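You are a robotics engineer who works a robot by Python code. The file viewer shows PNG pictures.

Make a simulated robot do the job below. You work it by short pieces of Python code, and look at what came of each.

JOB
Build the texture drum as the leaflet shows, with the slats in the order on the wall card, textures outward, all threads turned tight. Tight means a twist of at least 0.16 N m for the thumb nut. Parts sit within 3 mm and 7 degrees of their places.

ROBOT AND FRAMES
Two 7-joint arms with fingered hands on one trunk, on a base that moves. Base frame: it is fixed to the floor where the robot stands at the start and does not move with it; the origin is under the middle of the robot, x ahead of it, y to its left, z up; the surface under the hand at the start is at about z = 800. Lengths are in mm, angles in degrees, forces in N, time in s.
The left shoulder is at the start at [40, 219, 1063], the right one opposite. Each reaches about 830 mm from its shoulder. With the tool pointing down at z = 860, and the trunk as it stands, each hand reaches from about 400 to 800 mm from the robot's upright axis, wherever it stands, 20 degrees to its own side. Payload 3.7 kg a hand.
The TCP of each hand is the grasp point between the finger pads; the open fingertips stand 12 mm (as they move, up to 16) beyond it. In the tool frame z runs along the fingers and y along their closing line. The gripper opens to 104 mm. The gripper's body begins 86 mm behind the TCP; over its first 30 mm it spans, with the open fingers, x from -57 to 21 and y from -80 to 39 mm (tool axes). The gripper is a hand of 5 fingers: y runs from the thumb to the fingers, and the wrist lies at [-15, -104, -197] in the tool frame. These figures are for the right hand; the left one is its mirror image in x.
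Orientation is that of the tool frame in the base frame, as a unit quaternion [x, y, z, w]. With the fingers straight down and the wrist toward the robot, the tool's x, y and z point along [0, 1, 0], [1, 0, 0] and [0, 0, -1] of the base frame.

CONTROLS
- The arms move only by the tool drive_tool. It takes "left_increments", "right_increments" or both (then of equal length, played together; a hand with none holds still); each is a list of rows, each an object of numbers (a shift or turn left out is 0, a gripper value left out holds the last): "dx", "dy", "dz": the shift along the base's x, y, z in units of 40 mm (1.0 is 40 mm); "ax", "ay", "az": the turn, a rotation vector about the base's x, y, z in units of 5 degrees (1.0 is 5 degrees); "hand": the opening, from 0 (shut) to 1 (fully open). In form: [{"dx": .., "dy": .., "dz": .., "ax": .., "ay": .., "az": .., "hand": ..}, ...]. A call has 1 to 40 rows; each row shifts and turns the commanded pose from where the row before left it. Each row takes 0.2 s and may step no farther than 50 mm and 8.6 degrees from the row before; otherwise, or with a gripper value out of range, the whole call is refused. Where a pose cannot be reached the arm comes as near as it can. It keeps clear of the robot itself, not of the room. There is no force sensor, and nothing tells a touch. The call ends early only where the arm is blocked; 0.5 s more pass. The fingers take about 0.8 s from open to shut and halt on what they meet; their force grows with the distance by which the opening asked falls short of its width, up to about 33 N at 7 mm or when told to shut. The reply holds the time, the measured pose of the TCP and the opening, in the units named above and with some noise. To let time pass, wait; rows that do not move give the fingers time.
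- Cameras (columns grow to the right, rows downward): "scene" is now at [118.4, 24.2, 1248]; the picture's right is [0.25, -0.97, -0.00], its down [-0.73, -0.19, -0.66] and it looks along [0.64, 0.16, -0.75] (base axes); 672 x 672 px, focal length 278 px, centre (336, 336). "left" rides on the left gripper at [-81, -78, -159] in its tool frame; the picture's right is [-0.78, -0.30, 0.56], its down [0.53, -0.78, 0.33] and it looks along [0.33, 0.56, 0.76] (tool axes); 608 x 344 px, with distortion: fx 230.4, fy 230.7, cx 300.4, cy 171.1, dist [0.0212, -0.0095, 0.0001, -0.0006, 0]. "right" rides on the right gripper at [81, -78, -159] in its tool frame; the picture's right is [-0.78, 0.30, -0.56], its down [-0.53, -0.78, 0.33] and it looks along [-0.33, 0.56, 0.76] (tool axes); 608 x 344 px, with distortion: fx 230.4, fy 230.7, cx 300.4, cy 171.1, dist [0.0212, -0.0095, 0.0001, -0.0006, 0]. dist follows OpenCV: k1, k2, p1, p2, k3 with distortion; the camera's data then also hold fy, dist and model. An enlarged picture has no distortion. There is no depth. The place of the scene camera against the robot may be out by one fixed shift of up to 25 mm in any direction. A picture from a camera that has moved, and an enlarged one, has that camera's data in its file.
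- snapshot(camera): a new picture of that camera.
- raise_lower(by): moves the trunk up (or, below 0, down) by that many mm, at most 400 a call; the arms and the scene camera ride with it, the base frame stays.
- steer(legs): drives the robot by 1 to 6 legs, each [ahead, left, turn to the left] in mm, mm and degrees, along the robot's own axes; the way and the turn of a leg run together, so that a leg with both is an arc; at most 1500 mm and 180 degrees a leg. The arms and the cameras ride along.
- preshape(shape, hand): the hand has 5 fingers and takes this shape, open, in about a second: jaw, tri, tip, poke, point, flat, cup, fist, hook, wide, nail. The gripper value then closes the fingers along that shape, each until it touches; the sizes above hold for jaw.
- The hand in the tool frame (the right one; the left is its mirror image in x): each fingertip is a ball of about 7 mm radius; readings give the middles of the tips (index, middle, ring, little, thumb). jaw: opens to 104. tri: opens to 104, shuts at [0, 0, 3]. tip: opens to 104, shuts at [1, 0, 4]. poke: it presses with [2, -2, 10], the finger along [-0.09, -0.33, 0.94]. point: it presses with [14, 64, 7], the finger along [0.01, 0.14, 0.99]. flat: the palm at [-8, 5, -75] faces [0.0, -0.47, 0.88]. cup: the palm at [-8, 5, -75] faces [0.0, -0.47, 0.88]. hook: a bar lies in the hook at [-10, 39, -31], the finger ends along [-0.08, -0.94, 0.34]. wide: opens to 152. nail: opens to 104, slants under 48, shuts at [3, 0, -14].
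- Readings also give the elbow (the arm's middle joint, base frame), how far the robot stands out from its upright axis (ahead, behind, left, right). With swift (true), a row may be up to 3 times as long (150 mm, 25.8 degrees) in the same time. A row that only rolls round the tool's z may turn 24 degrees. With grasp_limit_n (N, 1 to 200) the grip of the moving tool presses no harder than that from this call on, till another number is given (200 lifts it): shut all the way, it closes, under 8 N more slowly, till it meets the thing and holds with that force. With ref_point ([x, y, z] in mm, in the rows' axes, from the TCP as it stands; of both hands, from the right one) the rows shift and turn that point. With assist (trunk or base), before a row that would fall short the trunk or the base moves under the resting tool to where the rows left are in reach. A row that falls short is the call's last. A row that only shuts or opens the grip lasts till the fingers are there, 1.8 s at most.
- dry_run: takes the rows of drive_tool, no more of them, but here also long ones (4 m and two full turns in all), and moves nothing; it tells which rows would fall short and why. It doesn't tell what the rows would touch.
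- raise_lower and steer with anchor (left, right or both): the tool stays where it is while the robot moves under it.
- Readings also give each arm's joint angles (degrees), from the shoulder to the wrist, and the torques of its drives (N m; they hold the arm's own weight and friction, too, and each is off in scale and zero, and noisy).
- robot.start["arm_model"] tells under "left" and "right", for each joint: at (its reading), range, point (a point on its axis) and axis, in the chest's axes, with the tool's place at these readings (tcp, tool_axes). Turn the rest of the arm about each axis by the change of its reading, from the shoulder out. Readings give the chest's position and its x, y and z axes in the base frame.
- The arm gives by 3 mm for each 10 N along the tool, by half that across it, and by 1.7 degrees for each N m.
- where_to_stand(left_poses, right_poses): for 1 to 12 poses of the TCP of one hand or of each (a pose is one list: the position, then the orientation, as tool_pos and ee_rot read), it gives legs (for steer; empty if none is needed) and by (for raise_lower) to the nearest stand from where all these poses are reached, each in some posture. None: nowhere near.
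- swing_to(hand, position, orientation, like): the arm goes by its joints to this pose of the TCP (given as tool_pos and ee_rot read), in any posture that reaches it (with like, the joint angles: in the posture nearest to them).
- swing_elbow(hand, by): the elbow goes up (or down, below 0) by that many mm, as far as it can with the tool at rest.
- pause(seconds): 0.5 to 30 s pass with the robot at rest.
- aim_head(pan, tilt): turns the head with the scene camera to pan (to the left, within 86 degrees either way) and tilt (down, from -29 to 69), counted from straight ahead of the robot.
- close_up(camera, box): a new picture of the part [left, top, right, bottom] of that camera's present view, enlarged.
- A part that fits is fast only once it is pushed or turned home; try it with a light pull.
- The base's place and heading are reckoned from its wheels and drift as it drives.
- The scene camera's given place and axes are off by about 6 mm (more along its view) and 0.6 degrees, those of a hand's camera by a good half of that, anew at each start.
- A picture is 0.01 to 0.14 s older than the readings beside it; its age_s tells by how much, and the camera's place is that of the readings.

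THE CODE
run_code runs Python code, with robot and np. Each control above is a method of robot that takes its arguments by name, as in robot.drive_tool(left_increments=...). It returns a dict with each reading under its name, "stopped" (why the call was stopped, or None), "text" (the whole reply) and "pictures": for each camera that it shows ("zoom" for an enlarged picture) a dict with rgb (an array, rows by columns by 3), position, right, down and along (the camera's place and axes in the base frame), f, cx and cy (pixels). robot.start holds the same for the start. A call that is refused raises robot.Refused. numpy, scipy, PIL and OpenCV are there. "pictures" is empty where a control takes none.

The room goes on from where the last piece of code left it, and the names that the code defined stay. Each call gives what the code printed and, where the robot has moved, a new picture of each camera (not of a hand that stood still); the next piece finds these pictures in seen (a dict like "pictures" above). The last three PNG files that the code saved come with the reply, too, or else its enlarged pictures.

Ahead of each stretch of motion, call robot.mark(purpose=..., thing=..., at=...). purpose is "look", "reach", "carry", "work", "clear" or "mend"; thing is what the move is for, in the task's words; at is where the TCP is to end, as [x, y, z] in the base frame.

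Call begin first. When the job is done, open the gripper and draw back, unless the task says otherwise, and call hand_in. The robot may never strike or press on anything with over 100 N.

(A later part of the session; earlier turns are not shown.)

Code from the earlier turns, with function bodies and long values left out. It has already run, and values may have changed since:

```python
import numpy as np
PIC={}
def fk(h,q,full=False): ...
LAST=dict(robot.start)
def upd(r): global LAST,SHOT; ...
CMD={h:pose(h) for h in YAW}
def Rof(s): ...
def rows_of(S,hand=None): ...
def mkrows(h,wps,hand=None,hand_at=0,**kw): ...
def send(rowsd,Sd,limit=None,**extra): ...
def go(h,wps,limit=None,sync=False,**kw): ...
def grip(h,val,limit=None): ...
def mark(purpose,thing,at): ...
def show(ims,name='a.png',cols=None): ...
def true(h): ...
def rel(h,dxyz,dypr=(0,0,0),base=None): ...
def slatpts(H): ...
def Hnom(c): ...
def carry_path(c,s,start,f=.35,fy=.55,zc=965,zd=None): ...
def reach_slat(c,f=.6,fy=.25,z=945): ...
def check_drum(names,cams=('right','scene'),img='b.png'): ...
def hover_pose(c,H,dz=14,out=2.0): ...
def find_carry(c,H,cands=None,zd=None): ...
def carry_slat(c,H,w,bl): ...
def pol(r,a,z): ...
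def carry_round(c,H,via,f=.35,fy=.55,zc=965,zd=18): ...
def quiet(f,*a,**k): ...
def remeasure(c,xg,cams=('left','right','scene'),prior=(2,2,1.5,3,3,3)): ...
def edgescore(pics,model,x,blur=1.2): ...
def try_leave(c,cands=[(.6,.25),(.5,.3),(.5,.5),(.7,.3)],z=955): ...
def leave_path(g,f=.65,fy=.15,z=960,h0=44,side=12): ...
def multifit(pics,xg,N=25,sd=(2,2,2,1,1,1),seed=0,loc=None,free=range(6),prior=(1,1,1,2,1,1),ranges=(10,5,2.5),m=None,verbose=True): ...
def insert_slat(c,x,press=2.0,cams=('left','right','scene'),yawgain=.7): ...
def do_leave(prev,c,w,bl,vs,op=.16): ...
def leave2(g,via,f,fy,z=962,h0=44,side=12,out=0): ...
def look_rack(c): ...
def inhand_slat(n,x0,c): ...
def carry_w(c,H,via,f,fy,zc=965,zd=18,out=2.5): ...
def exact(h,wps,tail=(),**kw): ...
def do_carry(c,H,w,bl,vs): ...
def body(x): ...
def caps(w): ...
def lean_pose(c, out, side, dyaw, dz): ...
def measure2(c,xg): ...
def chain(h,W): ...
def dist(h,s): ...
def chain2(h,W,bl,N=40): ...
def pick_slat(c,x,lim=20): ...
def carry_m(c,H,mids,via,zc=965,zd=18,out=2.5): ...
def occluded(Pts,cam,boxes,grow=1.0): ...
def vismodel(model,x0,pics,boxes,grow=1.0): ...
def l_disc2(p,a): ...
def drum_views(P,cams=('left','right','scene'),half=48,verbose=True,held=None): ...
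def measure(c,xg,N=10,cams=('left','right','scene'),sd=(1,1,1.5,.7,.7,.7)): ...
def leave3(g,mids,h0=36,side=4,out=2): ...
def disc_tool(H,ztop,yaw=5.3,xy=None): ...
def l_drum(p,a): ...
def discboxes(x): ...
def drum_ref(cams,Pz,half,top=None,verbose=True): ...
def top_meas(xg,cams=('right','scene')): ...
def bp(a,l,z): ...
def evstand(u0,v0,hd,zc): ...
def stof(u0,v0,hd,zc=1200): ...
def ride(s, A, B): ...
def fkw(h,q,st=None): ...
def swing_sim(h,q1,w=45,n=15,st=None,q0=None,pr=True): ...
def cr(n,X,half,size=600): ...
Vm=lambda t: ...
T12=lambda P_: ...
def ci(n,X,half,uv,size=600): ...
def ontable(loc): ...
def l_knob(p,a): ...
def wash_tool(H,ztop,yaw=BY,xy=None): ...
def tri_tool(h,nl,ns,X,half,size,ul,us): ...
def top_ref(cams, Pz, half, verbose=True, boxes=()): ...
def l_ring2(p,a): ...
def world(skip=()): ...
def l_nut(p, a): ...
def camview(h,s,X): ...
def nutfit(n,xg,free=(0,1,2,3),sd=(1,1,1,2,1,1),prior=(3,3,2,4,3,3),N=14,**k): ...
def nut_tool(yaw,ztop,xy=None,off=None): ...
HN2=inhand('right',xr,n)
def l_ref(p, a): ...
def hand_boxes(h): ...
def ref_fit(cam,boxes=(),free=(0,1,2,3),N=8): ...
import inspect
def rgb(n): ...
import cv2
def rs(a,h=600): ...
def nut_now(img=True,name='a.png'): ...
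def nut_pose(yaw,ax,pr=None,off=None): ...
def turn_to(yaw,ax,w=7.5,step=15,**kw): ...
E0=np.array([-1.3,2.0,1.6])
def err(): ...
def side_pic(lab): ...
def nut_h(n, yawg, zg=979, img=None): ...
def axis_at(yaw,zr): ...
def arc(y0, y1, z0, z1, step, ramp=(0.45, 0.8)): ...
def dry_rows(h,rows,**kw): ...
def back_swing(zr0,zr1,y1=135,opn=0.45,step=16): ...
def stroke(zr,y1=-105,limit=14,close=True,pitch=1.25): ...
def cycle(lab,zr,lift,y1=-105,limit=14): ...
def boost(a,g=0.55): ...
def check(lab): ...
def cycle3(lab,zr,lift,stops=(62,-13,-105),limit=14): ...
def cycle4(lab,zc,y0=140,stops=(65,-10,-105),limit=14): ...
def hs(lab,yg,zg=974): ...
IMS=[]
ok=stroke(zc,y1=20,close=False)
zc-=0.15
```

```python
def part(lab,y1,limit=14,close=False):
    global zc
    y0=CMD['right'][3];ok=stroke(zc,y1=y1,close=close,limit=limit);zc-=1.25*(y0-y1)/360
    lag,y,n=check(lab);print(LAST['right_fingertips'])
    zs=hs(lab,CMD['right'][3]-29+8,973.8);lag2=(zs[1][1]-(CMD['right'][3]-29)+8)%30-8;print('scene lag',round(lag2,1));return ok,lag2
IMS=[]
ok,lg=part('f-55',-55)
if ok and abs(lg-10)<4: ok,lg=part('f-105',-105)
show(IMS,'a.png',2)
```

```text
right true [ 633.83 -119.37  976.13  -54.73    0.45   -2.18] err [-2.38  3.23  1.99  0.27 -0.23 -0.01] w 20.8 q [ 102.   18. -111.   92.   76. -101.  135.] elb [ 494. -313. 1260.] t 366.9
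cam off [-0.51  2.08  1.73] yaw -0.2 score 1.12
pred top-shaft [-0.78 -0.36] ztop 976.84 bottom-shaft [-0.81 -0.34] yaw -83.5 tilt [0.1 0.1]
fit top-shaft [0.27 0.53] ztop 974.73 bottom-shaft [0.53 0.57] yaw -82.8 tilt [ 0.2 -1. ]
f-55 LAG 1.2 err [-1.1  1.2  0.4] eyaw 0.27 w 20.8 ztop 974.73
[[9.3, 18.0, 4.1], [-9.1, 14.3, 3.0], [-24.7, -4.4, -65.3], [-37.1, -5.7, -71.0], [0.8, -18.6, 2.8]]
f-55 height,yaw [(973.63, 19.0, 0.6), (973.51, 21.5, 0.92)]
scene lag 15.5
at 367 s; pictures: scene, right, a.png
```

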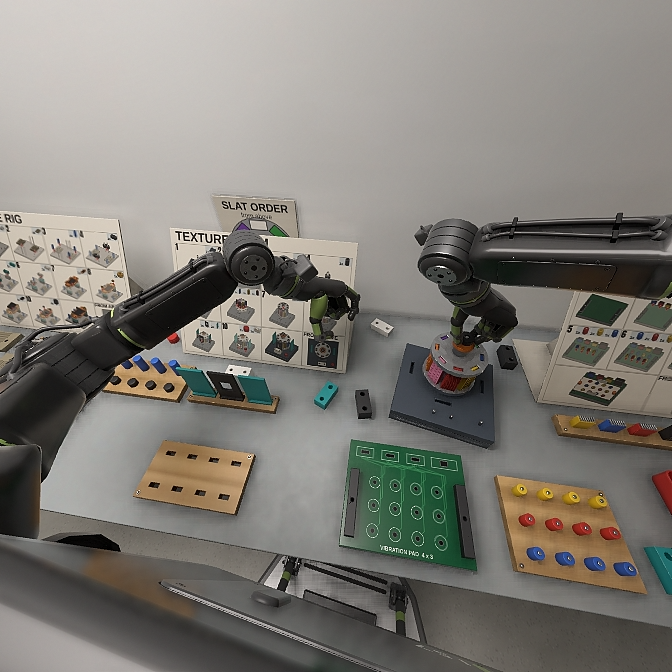

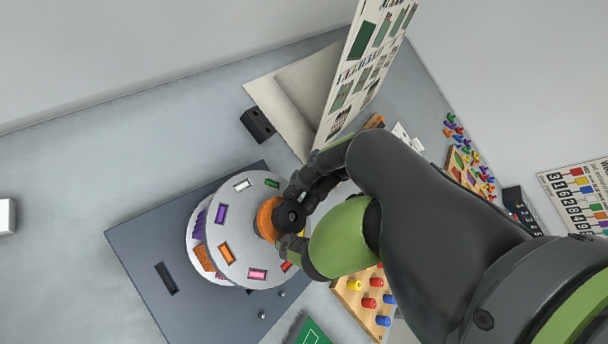

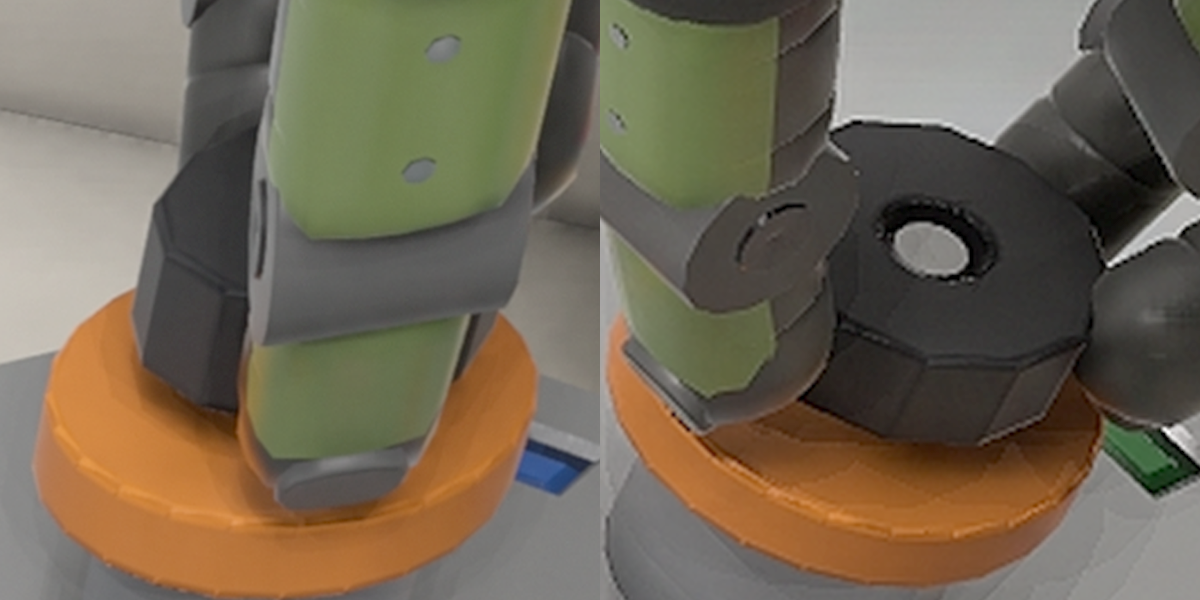

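```python
IMS=[]
nA=[k for k in PIC if k.endswith('nut') and k.startswith('r')]
ok,lg=part('f-100',-100)
nB=[k for k in PIC if k.endswith('nut') and k.startswith('r')]
show(IMS,'a.png',2)
show([boost(cv2.resize(PIC[k]['rgb'][:,300:1150],None,fx=.7,fy=.7),.6) for k in (nA[-2],nA[-1],nB[-1])],'b.png')
```

```text
right true [ 635.22 -117.4   974.84  -99.65    0.64   -2.15] err [-1.65  4.08  0.56  0.35 -0.04  0.02] w 20.9 q [ 101.    7. -115.   66.  101. -110.  161.] elb [ 495. -260. 1250.] t 368.7
cam off [1.3  2.96 0.68] yaw 0.09 score 1.08
pred top-shaft [0.01 0.68] ztop 976.59 bottom-shaft [0.   0.66] yaw -128.4 tilt [-0.1  0. ]
fit top-shaft [1.25 0.83] ztop 975.68 bottom-shaft [1.52 1.16] yaw -139.1 tilt [ 1.3 -1. ]
f-100 LAG -10.1 err [-0.3  2.1 -1. ] eyaw 0.35 w 20.9 ztop 975.68
[[8.7, 16.6, 3.8], [-8.7, 15.5, 3.0], [-24.7, -4.4, -65.3], [-37.1, -5.7, -71.0], [-2.2, -17.6, 2.6]]
f-100 height,yaw [(973.81, 11.8, 0.71), (973.27, 9.8, 0.93)]
scene lag 18.8
at 369 s; pictures: scene, right, a.png, b.png
```

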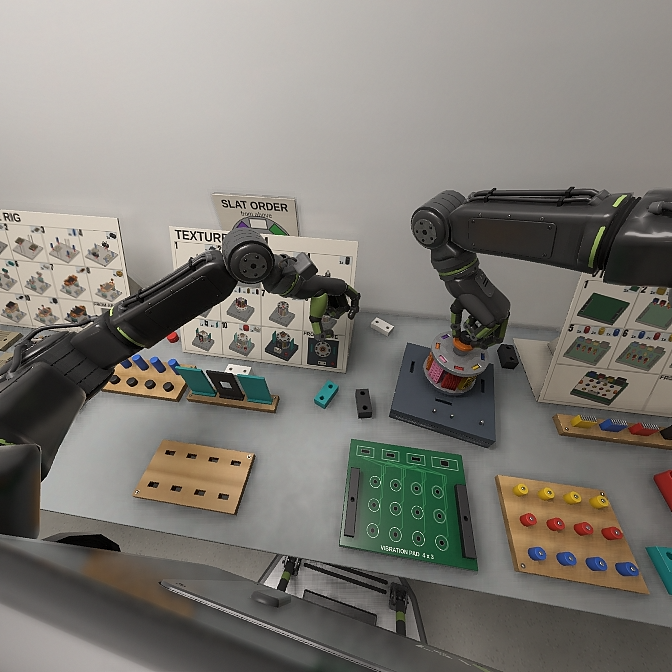

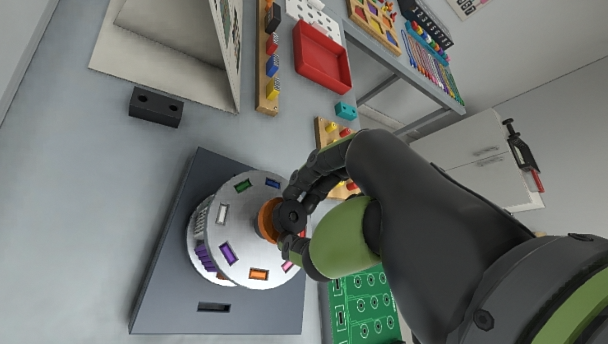

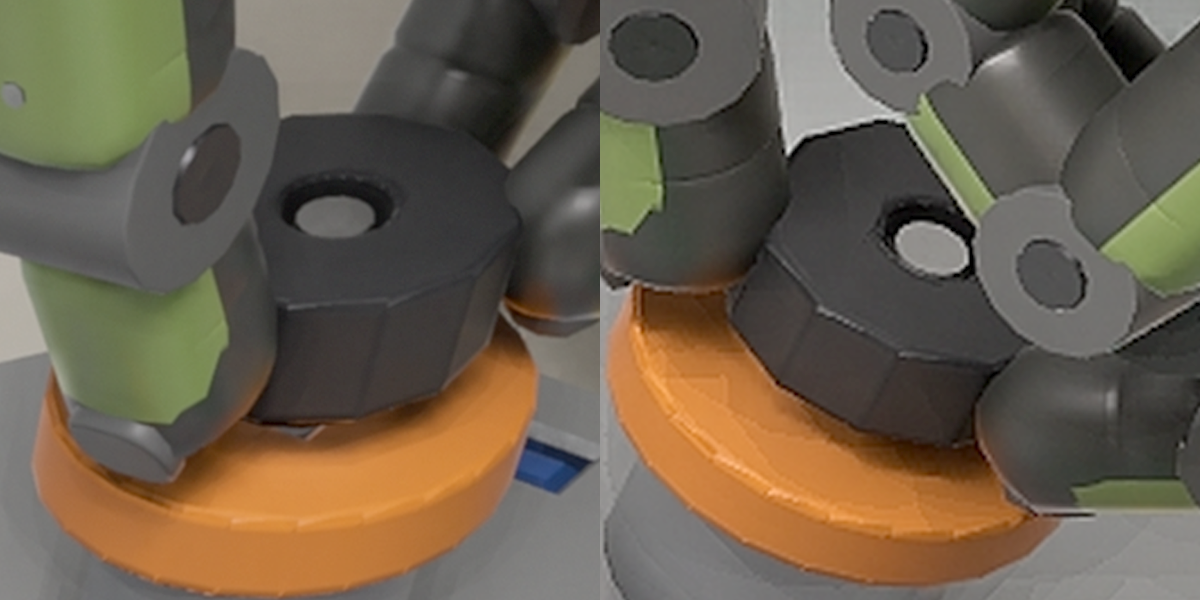

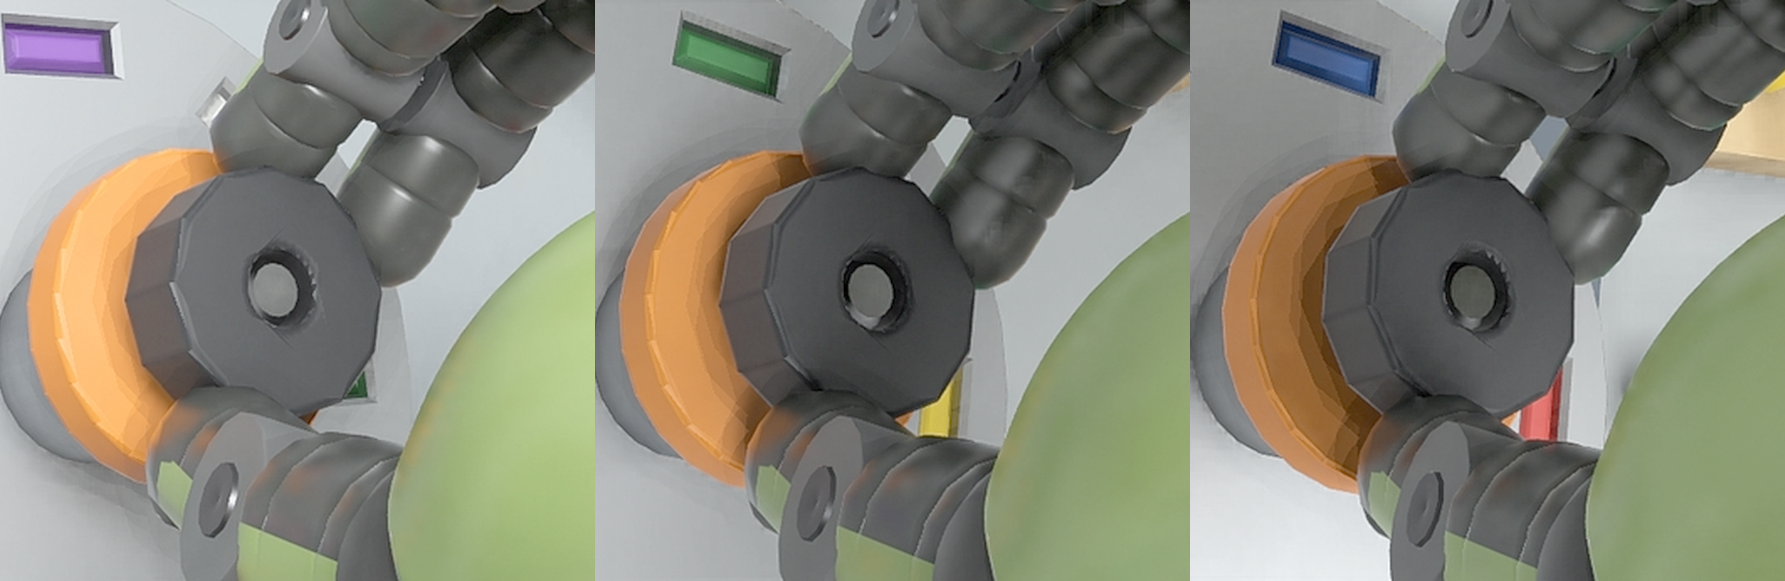

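```python
IMS=[];zc=978.2
ok=back_swing(zc-0.4,zc,y1=130)
NP=[]
if ok:
    zc-=0.2
    ok,lg=part('g55',55,close=True);NP.append([k for k in PIC if k.endswith('nut') and k.startswith('r')][-1])
    if ok and -2<lg<11:
        ok,lg2=part('g10',10);NP.append([k for k in PIC if k.endswith('nut') and k.startswith('r')][-1])
show(IMS,'a.png',2)
show([boost(cv2.resize(PIC[k]['rgb'][:,300:1150],None,fx=.8,fy=.8),.6) for k in NP],'b.png')
```

```text
right true [ 635.93 -117.15  977.56  130.26    0.61   -2.12] err [-2.32  2.95  3.05  0.26 -0.07  0.05] w 48.4 q [ 90.  31. -95.  66. 130. -82. -92.] elb [ 484. -383. 1199.] t 373.5
right true [ 634.97 -117.08  976.1    55.78    0.66   -1.84] err [-1.96  4.01  2.02  0.78 -0.01  0.34] w 19.8 q [ 107.   45. -118.  105.   85.  -35.   16.] elb [ 443. -457. 1263.] t 377.3
cam off [ 1.96 -0.86  0.82] yaw 0.06 score 1.11
pred top-shaft [-2.8   2.36] ztop 977.72 bottom-shaft [-2.86  2.43] yaw 27.0 tilt [0.3 0.2]
fit top-shaft [-0.17  0.26] ztop 974.74 bottom-shaft [-0.44  0.25] yaw 16.8 tilt [-0.  1.]
g55 LAG -9.2 err [-0.7  2.   0.4] eyaw 0.78 w 19.8 ztop 974.74
[[9.2, 15.2, 3.1], [-8.8, 17.4, 3.8], [-24.9, -3.9, -66.1], [-36.7, -4.7, -69.8], [4.1, -18.5, 3.5]]
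g55 height,yaw [(973.72, 10.7, 0.74), (973.22, 17.2, 0.96)]
scene lag 21.2
at 377 s; pictures: scene, right, a.png, b.png
```

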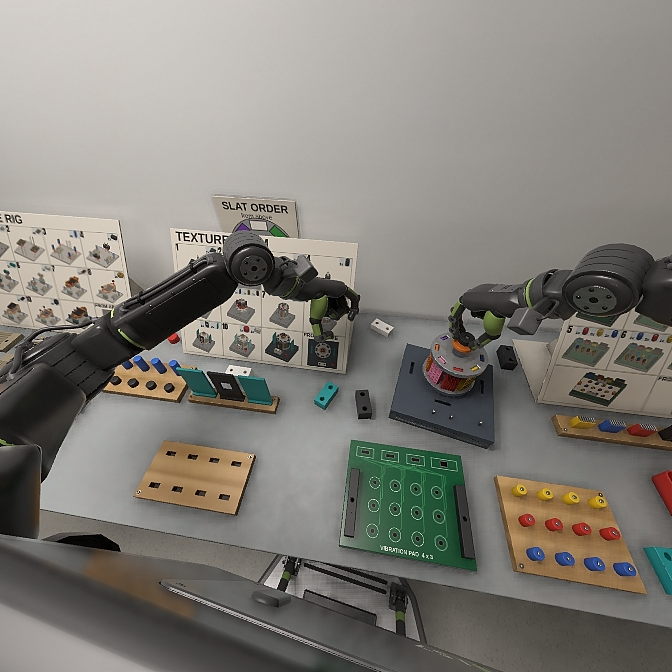

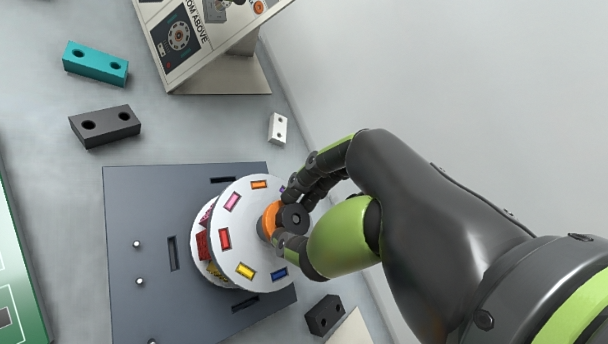

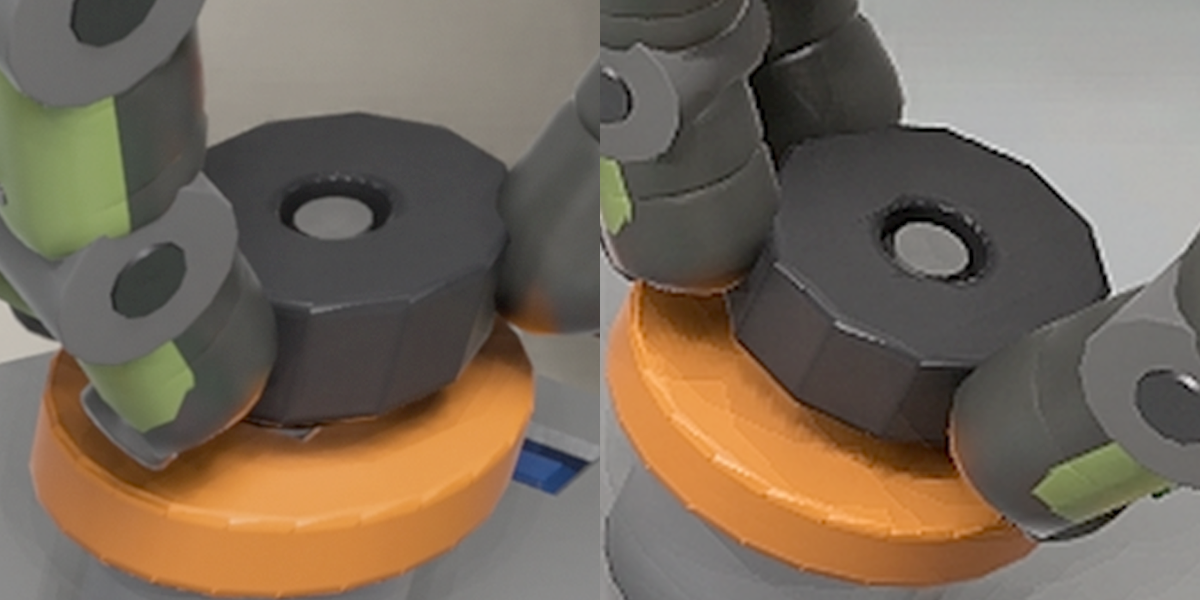

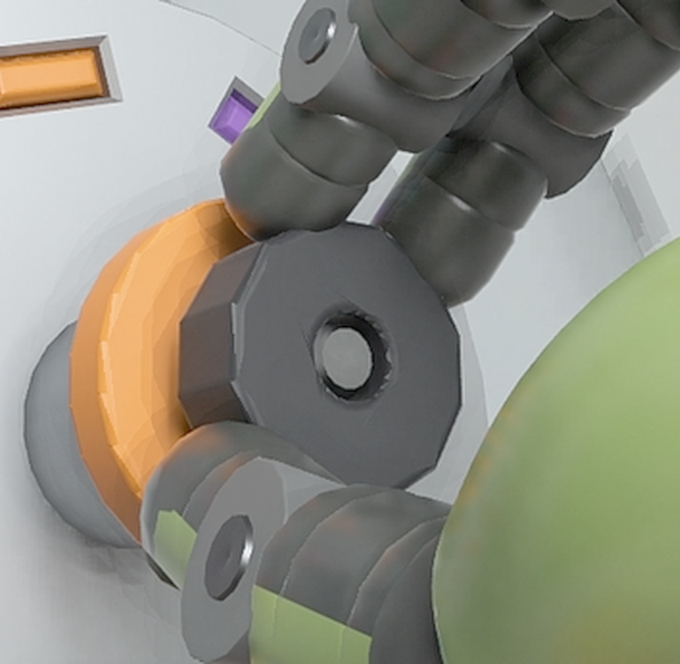

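```python
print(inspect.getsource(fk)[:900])
def tq_mean(n=6):
    T=[]
    for i in range(n):
        r=robot.snapshot(camera='right')
        if 'right_joint torques' in r: T.append(r['right_joint torques'])
    return np.array(T)
T1=tq_mean();print(T1, LAST['right_joint torques'])
S=arc(55,76,zc,zc-0.6,7.5);rows=[{'hand':0.36}]+rows_of(S);S=np.vstack([S[:1],S])
print(dry_rows('right',rows))
mark('reach','thumb nut',S[-1]);r=send({'right':rows},{'right':S});zc-=0.6
print(LAST['right_joint torques'])
IMS=[];lag,y,n=check('h76');hs('h76',17);show(IMS,'a.png')
```

```text
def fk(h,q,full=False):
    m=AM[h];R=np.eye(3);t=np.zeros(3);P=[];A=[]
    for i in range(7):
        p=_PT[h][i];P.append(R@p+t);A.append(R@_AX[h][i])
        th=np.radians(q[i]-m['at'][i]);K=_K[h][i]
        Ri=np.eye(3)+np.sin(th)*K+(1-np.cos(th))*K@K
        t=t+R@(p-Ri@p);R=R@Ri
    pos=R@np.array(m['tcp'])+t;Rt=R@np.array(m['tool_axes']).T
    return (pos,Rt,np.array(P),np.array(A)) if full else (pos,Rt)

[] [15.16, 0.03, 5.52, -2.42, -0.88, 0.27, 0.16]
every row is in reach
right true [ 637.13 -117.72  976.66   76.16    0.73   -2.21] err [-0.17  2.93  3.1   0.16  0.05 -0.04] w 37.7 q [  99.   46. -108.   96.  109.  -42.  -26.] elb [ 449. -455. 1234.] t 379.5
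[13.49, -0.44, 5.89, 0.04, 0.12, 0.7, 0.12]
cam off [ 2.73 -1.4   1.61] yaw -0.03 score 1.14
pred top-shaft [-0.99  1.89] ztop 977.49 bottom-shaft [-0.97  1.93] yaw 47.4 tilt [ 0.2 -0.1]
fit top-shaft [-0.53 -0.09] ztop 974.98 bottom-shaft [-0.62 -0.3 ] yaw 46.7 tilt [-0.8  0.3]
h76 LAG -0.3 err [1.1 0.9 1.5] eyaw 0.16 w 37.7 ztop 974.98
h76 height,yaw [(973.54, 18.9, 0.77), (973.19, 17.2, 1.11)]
at 379 s; pictures: scene, right, a.png
```

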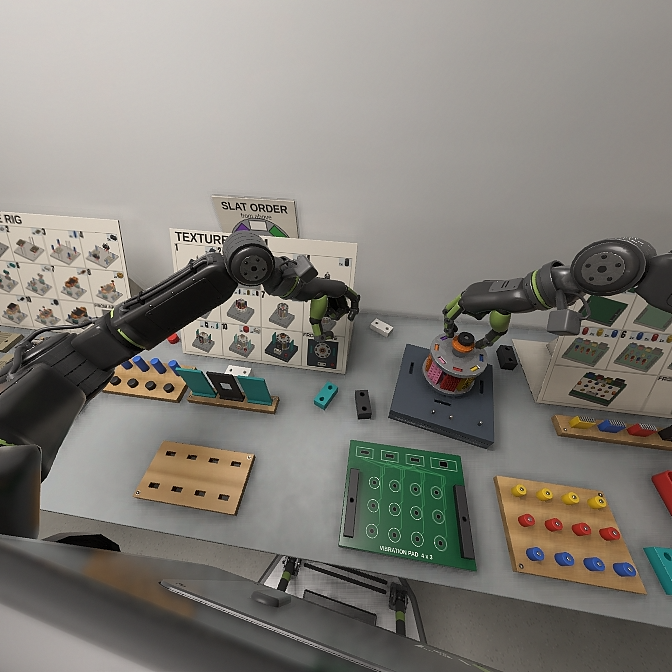

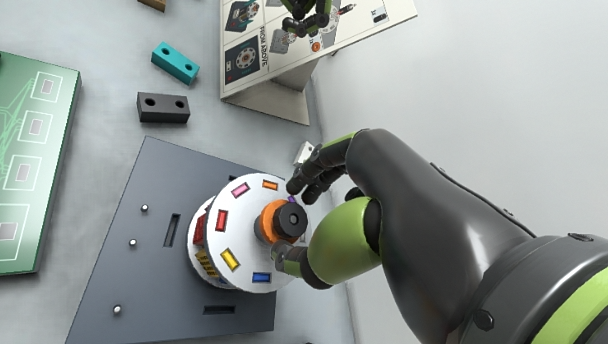

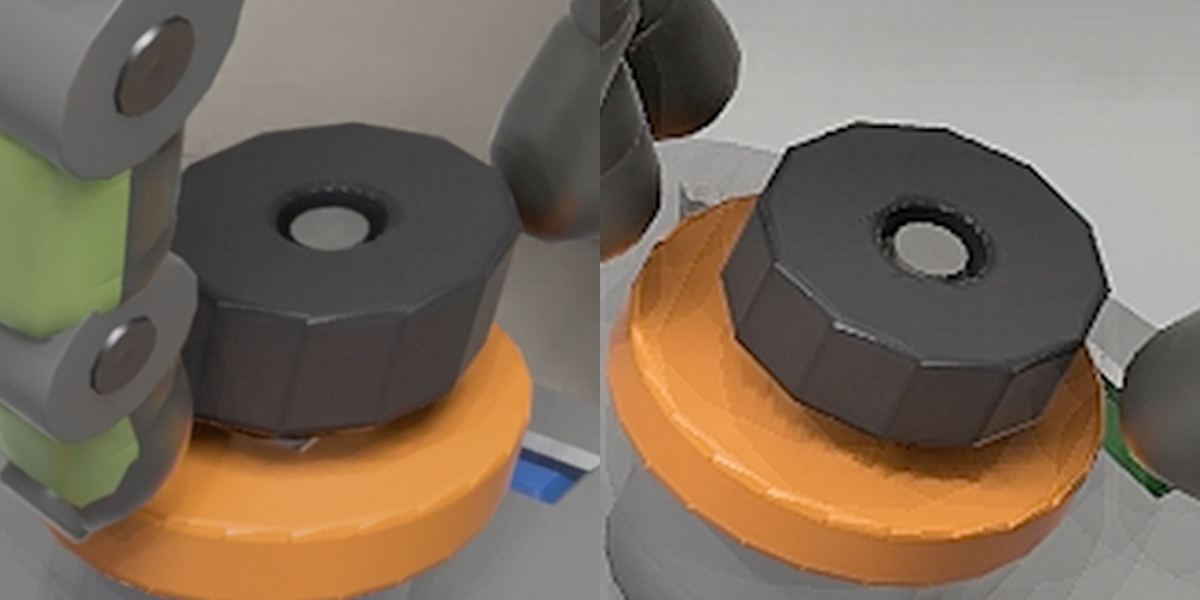

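```python
s=rel('right',[0.8,-1.3,-0.9])
mark('work','thumb nut',s)
r=go('right',[s],v=3)
r=grip('right',0,24)
TQg=np.array(LAST['right_joint torques']);eg=true('right')-CMD['right']
a0=CMD['right'][:3]+Rof(CMD['right'])@HN2[0]
W=turn_to(54,a0+[-0.6,-0.2,0],step=5)
r=go('right',W,w=4,blend=0.1)
TQh=np.array(LAST['right_joint torques']);print(TQg,TQh,eg)
IMS=[];lag,y,n=check('h54');print(LAST['right_fingertips']);hs('h54',10);show(IMS,'a.png')
def wrench(h,tq,tq0):
    q=LAST[h+'_joint angles'];pos,Rt,Pj,A=fk(h,q,True);J=np.hstack([np.cross(A,pos-Pj)/1000,A])
    w=np.linalg.lstsq(J,np.array(tq)-tq0,rcond=None)[0];return w
print(wrench('right',TQh,TQg))
```

```text
right true [ 637.08 -119.42  974.22   76.17    0.63   -2.14] err [-1.02  2.53  1.55  0.17 -0.05  0.03] w 37.7 q [ 100.   46. -110.   96.  110.  -41.  -27.] elb [ 448. -454. 1240.] t 380.1
right true [ 636.17 -118.65  974.39   76.2     0.74   -2.09] err [-1.93  3.3   1.72  0.2   0.06  0.09] w 18.7 q [ 100.   46. -110.   96.  110.  -41.  -27.] elb [ 448. -456. 1239.] t 381.8
[[9.5, 16.7, 4.1], [-11.4, 14.9, 3.8], [-24.9, -6.8, -62.5], [-36.0, -8.4, -68.1], [0.5, -18.4, 3.6]]
right true [ 637.13 -120.85  974.3    54.45    0.79   -1.92] err [-0.83  1.7   1.64  0.45  0.11  0.25] w 16.0 q [ 109.   44. -122.  105.   85.  -33.   19.] elb [ 438. -453. 1272.] t 383.8
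[14.29 -1.13  6.31 -0.63  0.09  0.71  0.07] [14.7  -1.1   6.36 -0.17  0.16  0.74  0.33] [-1.93  3.3   1.72  0.2   0.06  0.09]
cam off [ 0.62 -2.33  1.44] yaw -0.0 score 1.06
pred top-shaft [0.67 0.08] ztop 975.3 bottom-shaft [0.65 0.16] yaw 25.7 tilt [0.3 0. ]
fit top-shaft [-0.44  0.2 ] ztop 975.02 bottom-shaft [-0.77  0.08] yaw 17.3 tilt [-0.5  1.3]
h54 LAG -7.7 err [ 0.5 -0.3  0. ] eyaw 0.45 w 16.0 ztop 975.02
[[10.0, 16.3, 3.6], [-9.1, 14.3, 3.4], [-25.7, -4.9, -65.6], [-37.3, -6.1, -70.8], [-4.3, -18.2, 1.4]]
h54 height,yaw [(973.55, 10.3, 0.75), (973.13, 17.1, 1.02)]
[-3.36  0.75  0.69 -0.24 -0.74 -0.73]
at 384 s; pictures: scene, right, a.png
```

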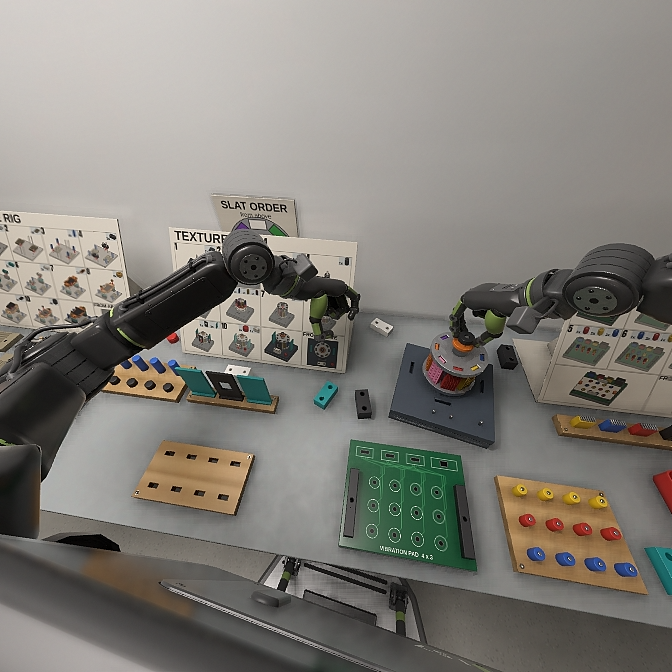

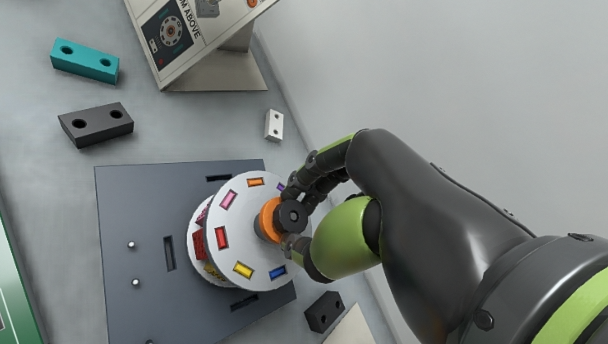

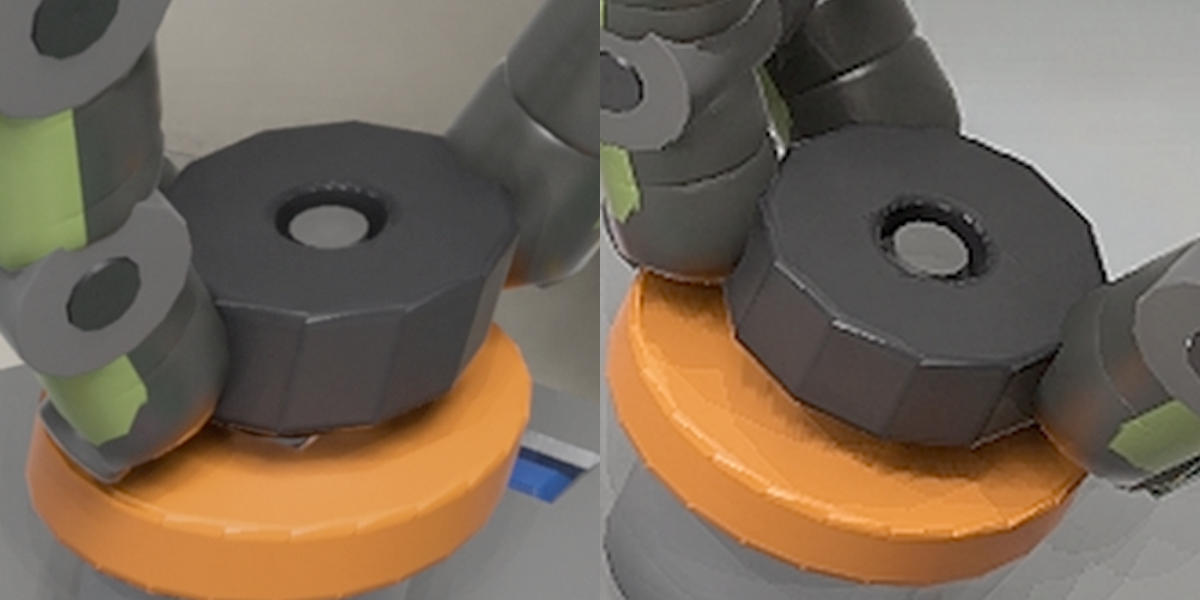

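```python
a0=CMD['right'][:3]+Rof(CMD['right'])@HN2[0]
W=turn_to(36,a0+[-0.5,-0.1,0.2],step=5)
mark('work','thumb nut',W[-1])
r=go('right',W,w=4,blend=0.1)
TQi=np.array(LAST['right_joint torques']);print(TQi)
IMS=[];lag,y,n=check('h36');print(LAST['right_fingertips']);hs('h36',10);show(IMS,'a.png')
```

```text
right true [ 641.55 -128.09  973.06   35.95    0.51   -2.41] err [ 3.86 -5.01  0.19 -0.05 -0.17 -0.24] w 16.1 q [ 110.   43. -122.  110.   64.  -43.   54.] elb [ 445. -445. 1277.] t 385.5
[13.48 -6.15  8.46  3.87  0.88  2.79  0.7 ]
cam off [ 0.81 -1.51  0.66] yaw 0.17 score 1.04
pred top-shaft [ 4.65 -7.52] ztop 974.84 bottom-shaft [ 4.68 -7.58] yaw 7.2 tilt [-0.2 -0.1]
fit top-shaft [11.02 -8.96] ztop 966.01 bottom-shaft [ 11.04 -11.03] yaw 9.7 tilt [-7.9 -0.1]
h36 LAG 2.7 err [ 5.2 -7.  -1.4] eyaw -0.05 w 16.1 ztop 966.01
[[6.0, 17.9, 3.4], [-9.4, 4.0, 0.1], [-25.7, -4.9, -65.6], [-37.3, -6.1, -70.8], [-0.2, -15.4, 2.8]]
h36 height,yaw [(973.49, 19.5, 0.78), (973.15, 17.6, 1.04)]
at 385 s; pictures: scene, right, a.png
```

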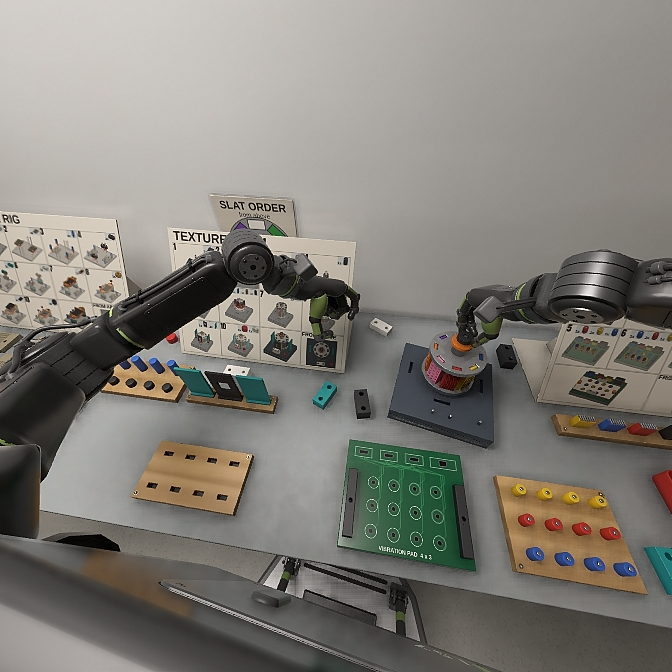

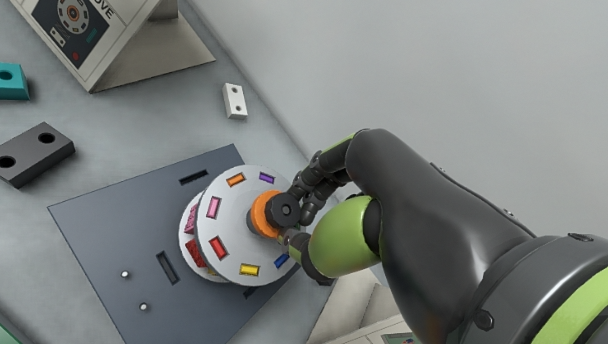

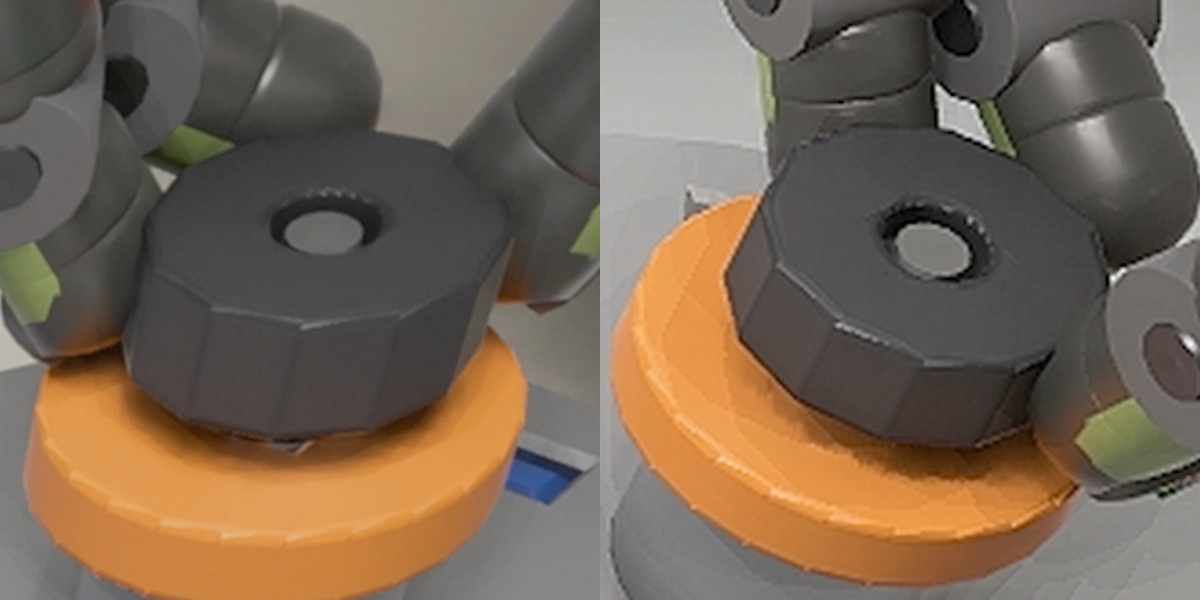

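```python
def wrench_at(q,dt,Pw,h='right'):
    pos,Rt,Pj,A=fk(h,q,True)
    ch=LAST['chest'] if 'chest' in LAST else None
    P=pos+Rt@np.array(Pw)
    J=np.hstack([np.cross(A,P-Pj)/1000,A]);Wt=np.diag([1/.5,1/.5,1/.4,1/.4,1/.1,1/.1,1/.08])
    w,res,_,_=np.linalg.lstsq(Wt@J,Wt@np.array(dt),rcond=None);cov=np.linalg.inv(J.T@Wt@Wt@J)
    T=np.zeros((6,6));T[:3,:3]=Rt.T;T[3:,3:]=Rt.T
    return (T@w).round(2),np.sqrt(np.diag(T@cov@T.T)).round(2),res
e37=np.array([12.63,-3.31,5.94,2.02,0.51,1.13,0.31]);e62=np.array([12.91,-2.17,6.26,1.12,0.68,1.0,0.24])
print('h36-e37',wrench_at([110,43,-122,110,64,-43,54],TQi-e37,[9.5,-1.1,3]))
ref55=e62+(e37-e62)*0.3
print('g55',wrench_at([107,45,-118,105,85,-35,16],np.array([15.16,0.03,5.52,-2.42,-0.88,0.27,0.16])-ref55,[-3.2,-1.5,3]))
print('h54',wrench_at([109,44,-122,105,85,-33,19],TQh-ref55,[1,-2,3]))
T=[TQi];Fg=[]
for i in range(6):
    r=upd(robot.pause(seconds=0.5));T.append(r['right_joint torques']);Fg.append(r['right_fingertips'])
print(np.array(T));print(np.array(Fg)[:,[0,1,4]].reshape(6,-1))
```

```text
h36-e37 (array([ 7.37,  2.71, -1.87, -0.13, -0.16,  0.15]), array([1.19, 2.11, 1.12, 0.45, 0.27, 0.21]), array([0.27]))
g55 (array([-6.06, -0.16, -0.49,  0.08, -0.94,  0.87]), array([1.42, 2.02, 1.06, 0.41, 0.36, 0.27]), array([1.22]))
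h54 (array([-2.29, -1.67, -2.68, -0.09, -0.36,  0.46]), array([1.41, 2.05, 1.08, 0.41, 0.37, 0.28]), array([0.34]))
[[13.48 -6.15  8.46  3.87  0.88  2.79  0.7 ]
 [12.39 -6.85  8.63  4.06  1.2   3.38  0.73]
 [13.16 -7.37  8.91  4.15  1.15  3.24  0.7 ]
 [12.61 -7.6   8.76  4.52  1.1   3.34  0.74]
 [12.15 -7.23  8.91  4.72  1.18  3.61  0.71]
 [12.53 -8.03  8.7   4.71  1.29  3.45  0.7 ]
 [12.59 -7.49  9.03  4.62  1.28  3.49  0.65]]
[[  6.   17.9   3.4  -9.2   2.4  -2.4   0.1 -15.7   1.4]
 [  6.   17.9   3.4  -9.2   2.4  -2.4   0.1 -15.7   1.4]
 [  8.1  18.4   3.8  -9.2   2.4  -2.4   0.1 -15.7   1.4]
 [  8.1  18.4   3.8  -9.2   2.4  -2.4   0.1 -15.7   1.4]
 [  8.1  18.4   3.8  -9.2   2.4  -2.4   0.1 -15.7   1.4]
 [  8.1  18.4   3.8  -9.2   2.4  -2.4   0.1 -15.7   1.4]]
at 389 s; pictures: scene
```

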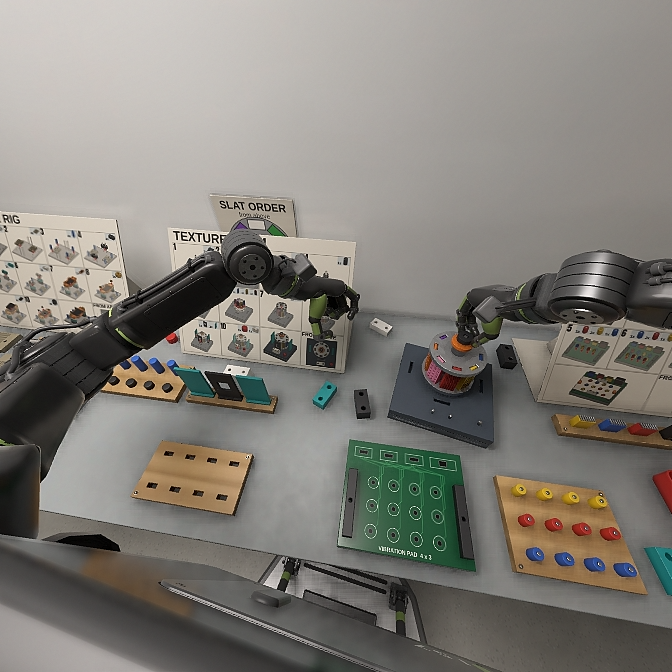

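```python
a0=CMD['right'][:3]+Rof(CMD['right'])@HN2[0];print(a0,axis_at(16,zc))
a1=np.array([635.3,-121.7,a0[2]+0.2])
W=turn_to(16,a1,step=5);S,rows=mkrows('right',W,w=6,blend=0.1)
rows=[{'hand':0.42}]+rows;S=np.vstack([S[:1],S])
print(dry_rows('right',rows))
mark('reach','thumb nut',S[-1]);r=send({'right':rows},{'right':S})
def tq_avg(n=3):
    T=[LAST['right_joint torques']]
    for i in range(n): T.append(upd(robot.pause(seconds=0.5))['right_joint torques'])
    return np.array(T)
Tref=tq_avg(2);print(Tref)
IMS=[];lag,y,n=check('i16');hs('i16',17);show(IMS,'a.png')
```

```text
[ 636.2  -123.63  975.3 ] [ 635.2  -121.92  975.85]
every row is in reach
right true [ 636.42 -119.68  974.75   15.93    0.43   -2.28] err [-0.47  2.02  1.68 -0.07 -0.25 -0.11] w 43.8 q [ 108.   38. -118.  112.   57.  -59.   80.] elb [ 460. -424. 1274.] t 390.9
[[13.41 -1.07  5.43 -1.08 -0.7  -0.03  0.12]
 [13.67 -1.41  5.4  -0.9  -0.8   0.09  0.03]
 [13.91 -0.92  5.16 -0.62 -0.77  0.13  0.12]]
cam off [ 0.61 -1.09  1.11] yaw 0.11 score 1.08
pred top-shaft [-0.31  0.83] ztop 976.01 bottom-shaft [-0.33  0.78] yaw -12.8 tilt [-0.2  0.1]
fit top-shaft [-0.06  0.5 ] ztop 974.45 bottom-shaft [-0.24  0.58] yaw -12.7 tilt [0.3 0.7]
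i16 LAG 0.3 err [ 0.9 -0.2  0. ] eyaw -0.0 w 43.8 ztop 974.45
i16 height,yaw [(973.5, 17.4, 0.88), (973.22, 17.6, 0.95)]
at 392 s; pictures: scene, right, a.png
```

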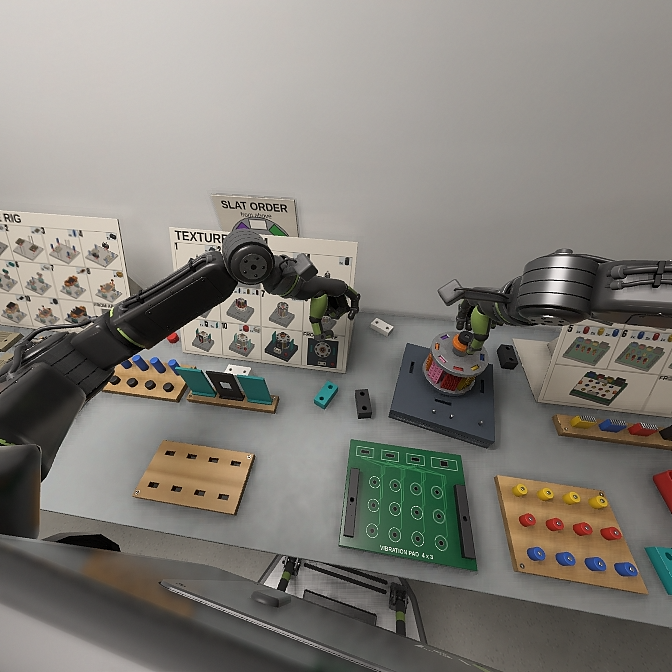

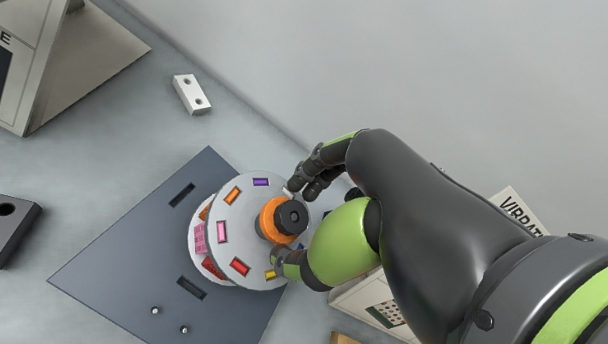

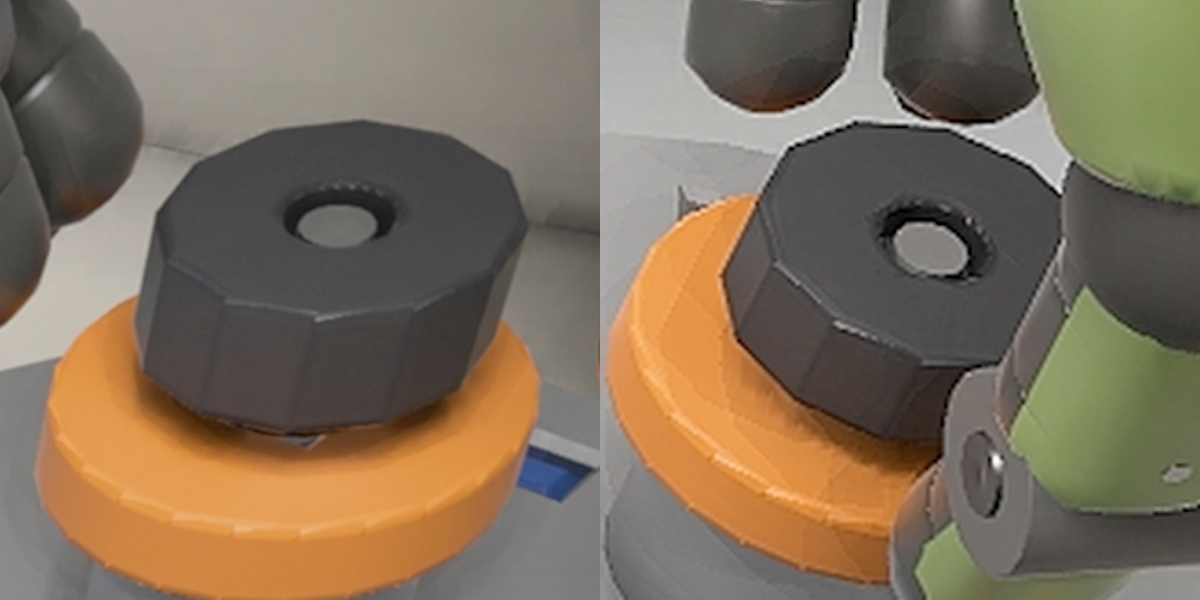

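```python
mark('work','thumb nut',CMD['right'])
r=grip('right',0,40)
Tg=np.array(LAST['right_joint torques']);print(Tg)
IMS=[]
for yw in (3,-9):
    a0=CMD['right'][:3]+Rof(CMD['right'])@HN2[0]
    W=turn_to(yw,a0,step=4);r=go('right',W,w=4,blend=0.1)
    T=np.array(LAST['right_joint torques']);print(T,LAST['right_fingertips'])
    print('wrench vs open',wrench_at(LAST['right_joint angles'],T-Tref[0],[0.3,-1.5,3]))
    lag,y,n=check('i%d'%yw);hs('i%d'%yw,17)
    if np.abs(err()-E0).max()>3.5: break
show(IMS,'a.png',2)
```

```text
right true [ 635.97 -117.74  973.99   16.07    0.47   -2.14] err [-0.93  3.96  0.92  0.07 -0.21  0.03] w 17.7 q [ 108.   38. -118.  112.   57.  -59.   80.] elb [ 460. -424. 1274.] t 393.6
[[9.5, 16.3, 4.3], [-9.4, 15.2, 3.1], [-25.6, -7.0, -60.8], [-35.7, -8.6, -66.2], [-0.8, -18.2, 3.1]]
[13.25 -0.72  4.65 -1.19 -0.86 -0.3   0.01]
right true [ 637.63 -119.22  975.15    2.98    0.82   -2.12] err [ 0.78  2.84  2.08 -0.02  0.14  0.05] w 14.5 q [ 108.   34. -118.  112.   57.  -68.   94.] elb [ 469. -403. 1277.] t 395.1
[12.89 -1.92  5.4   0.33 -0.26  0.18  0.08] [[10.4, 14.4, 4.3], [-3.8, 16.0, 4.3], [-25.3, -4.3, -65.1], [-36.8, -5.0, -71.1], [-3.3, -18.5, 2.2]]
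wrench vs open (array([ 0.88, -3.73, -0.05, -0.24, -0.06,  0.01]), array([1.71, 1.63, 1.09, 0.36, 0.35, 0.19]), array([0.08]))
cam off [-0.13  1.01  1.49] yaw 0.1 score 1.1
pred top-shaft [ 1.6  -0.27] ztop 976.09 bottom-shaft [ 1.67 -0.26] yaw -25.8 tilt [ 0.  -0.3]
fit top-shaft [-0.11  0.61] ztop 974.74 bottom-shaft [-0.39  0.81] yaw -40.3 tilt [0.8 1.1]
i3 LAG -14.3 err [2.1 0.8 0.5] eyaw -0.02 w 14.5 ztop 974.74
i3 height,yaw [(973.46, 17.0, 0.79), (973.06, 18.0, 0.83)]
right true [ 636.91 -120.51  975.3    -8.44    0.45   -2.56] err [ 0.16  1.86  2.23  0.56 -0.23 -0.38] w 15.4 q [ 108.   30. -118.  110.   60.  -76.  103.] elb [ 475. -383. 1279.] t 396.6
[14.1  -3.64  6.82  0.35 -0.78  1.89  0.57] [[3.6, 15.9, 3.3], [-10.5, 11.6, 1.8], [-25.3, -4.3, -65.1], [-36.8, -5.0, -71.1], [-3.9, -18.2, 1.8]]
wrench vs open (array([ 4.48, -3.03,  0.97, -0.48,  0.89, -0.28]), array([1.89, 1.42, 1.06, 0.32, 0.39, 0.21]), array([7.22]))
cam off [-0.82  0.65  2.38] yaw -0.0 score 1.09
pred top-shaft [ 1.69 -0.89] ztop 975.35 bottom-shaft [ 1.65 -0.99] yaw -37.2 tilt [-0.4  0.2]
fit top-shaft [0.28 0.36] ztop 974.09 bottom-shaft [-0.    0.52] yaw -42.9 tilt [0.6 1.1]
i-9 LAG -4.9 err [ 1.5 -0.1  0.6] eyaw 0.56 w 15.4 ztop 974.09
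i-9 height,yaw [(973.57, 17.6, 0.77), (973.05, 17.4, 0.78)]
at 397 s; pictures: scene, right, a.png
```

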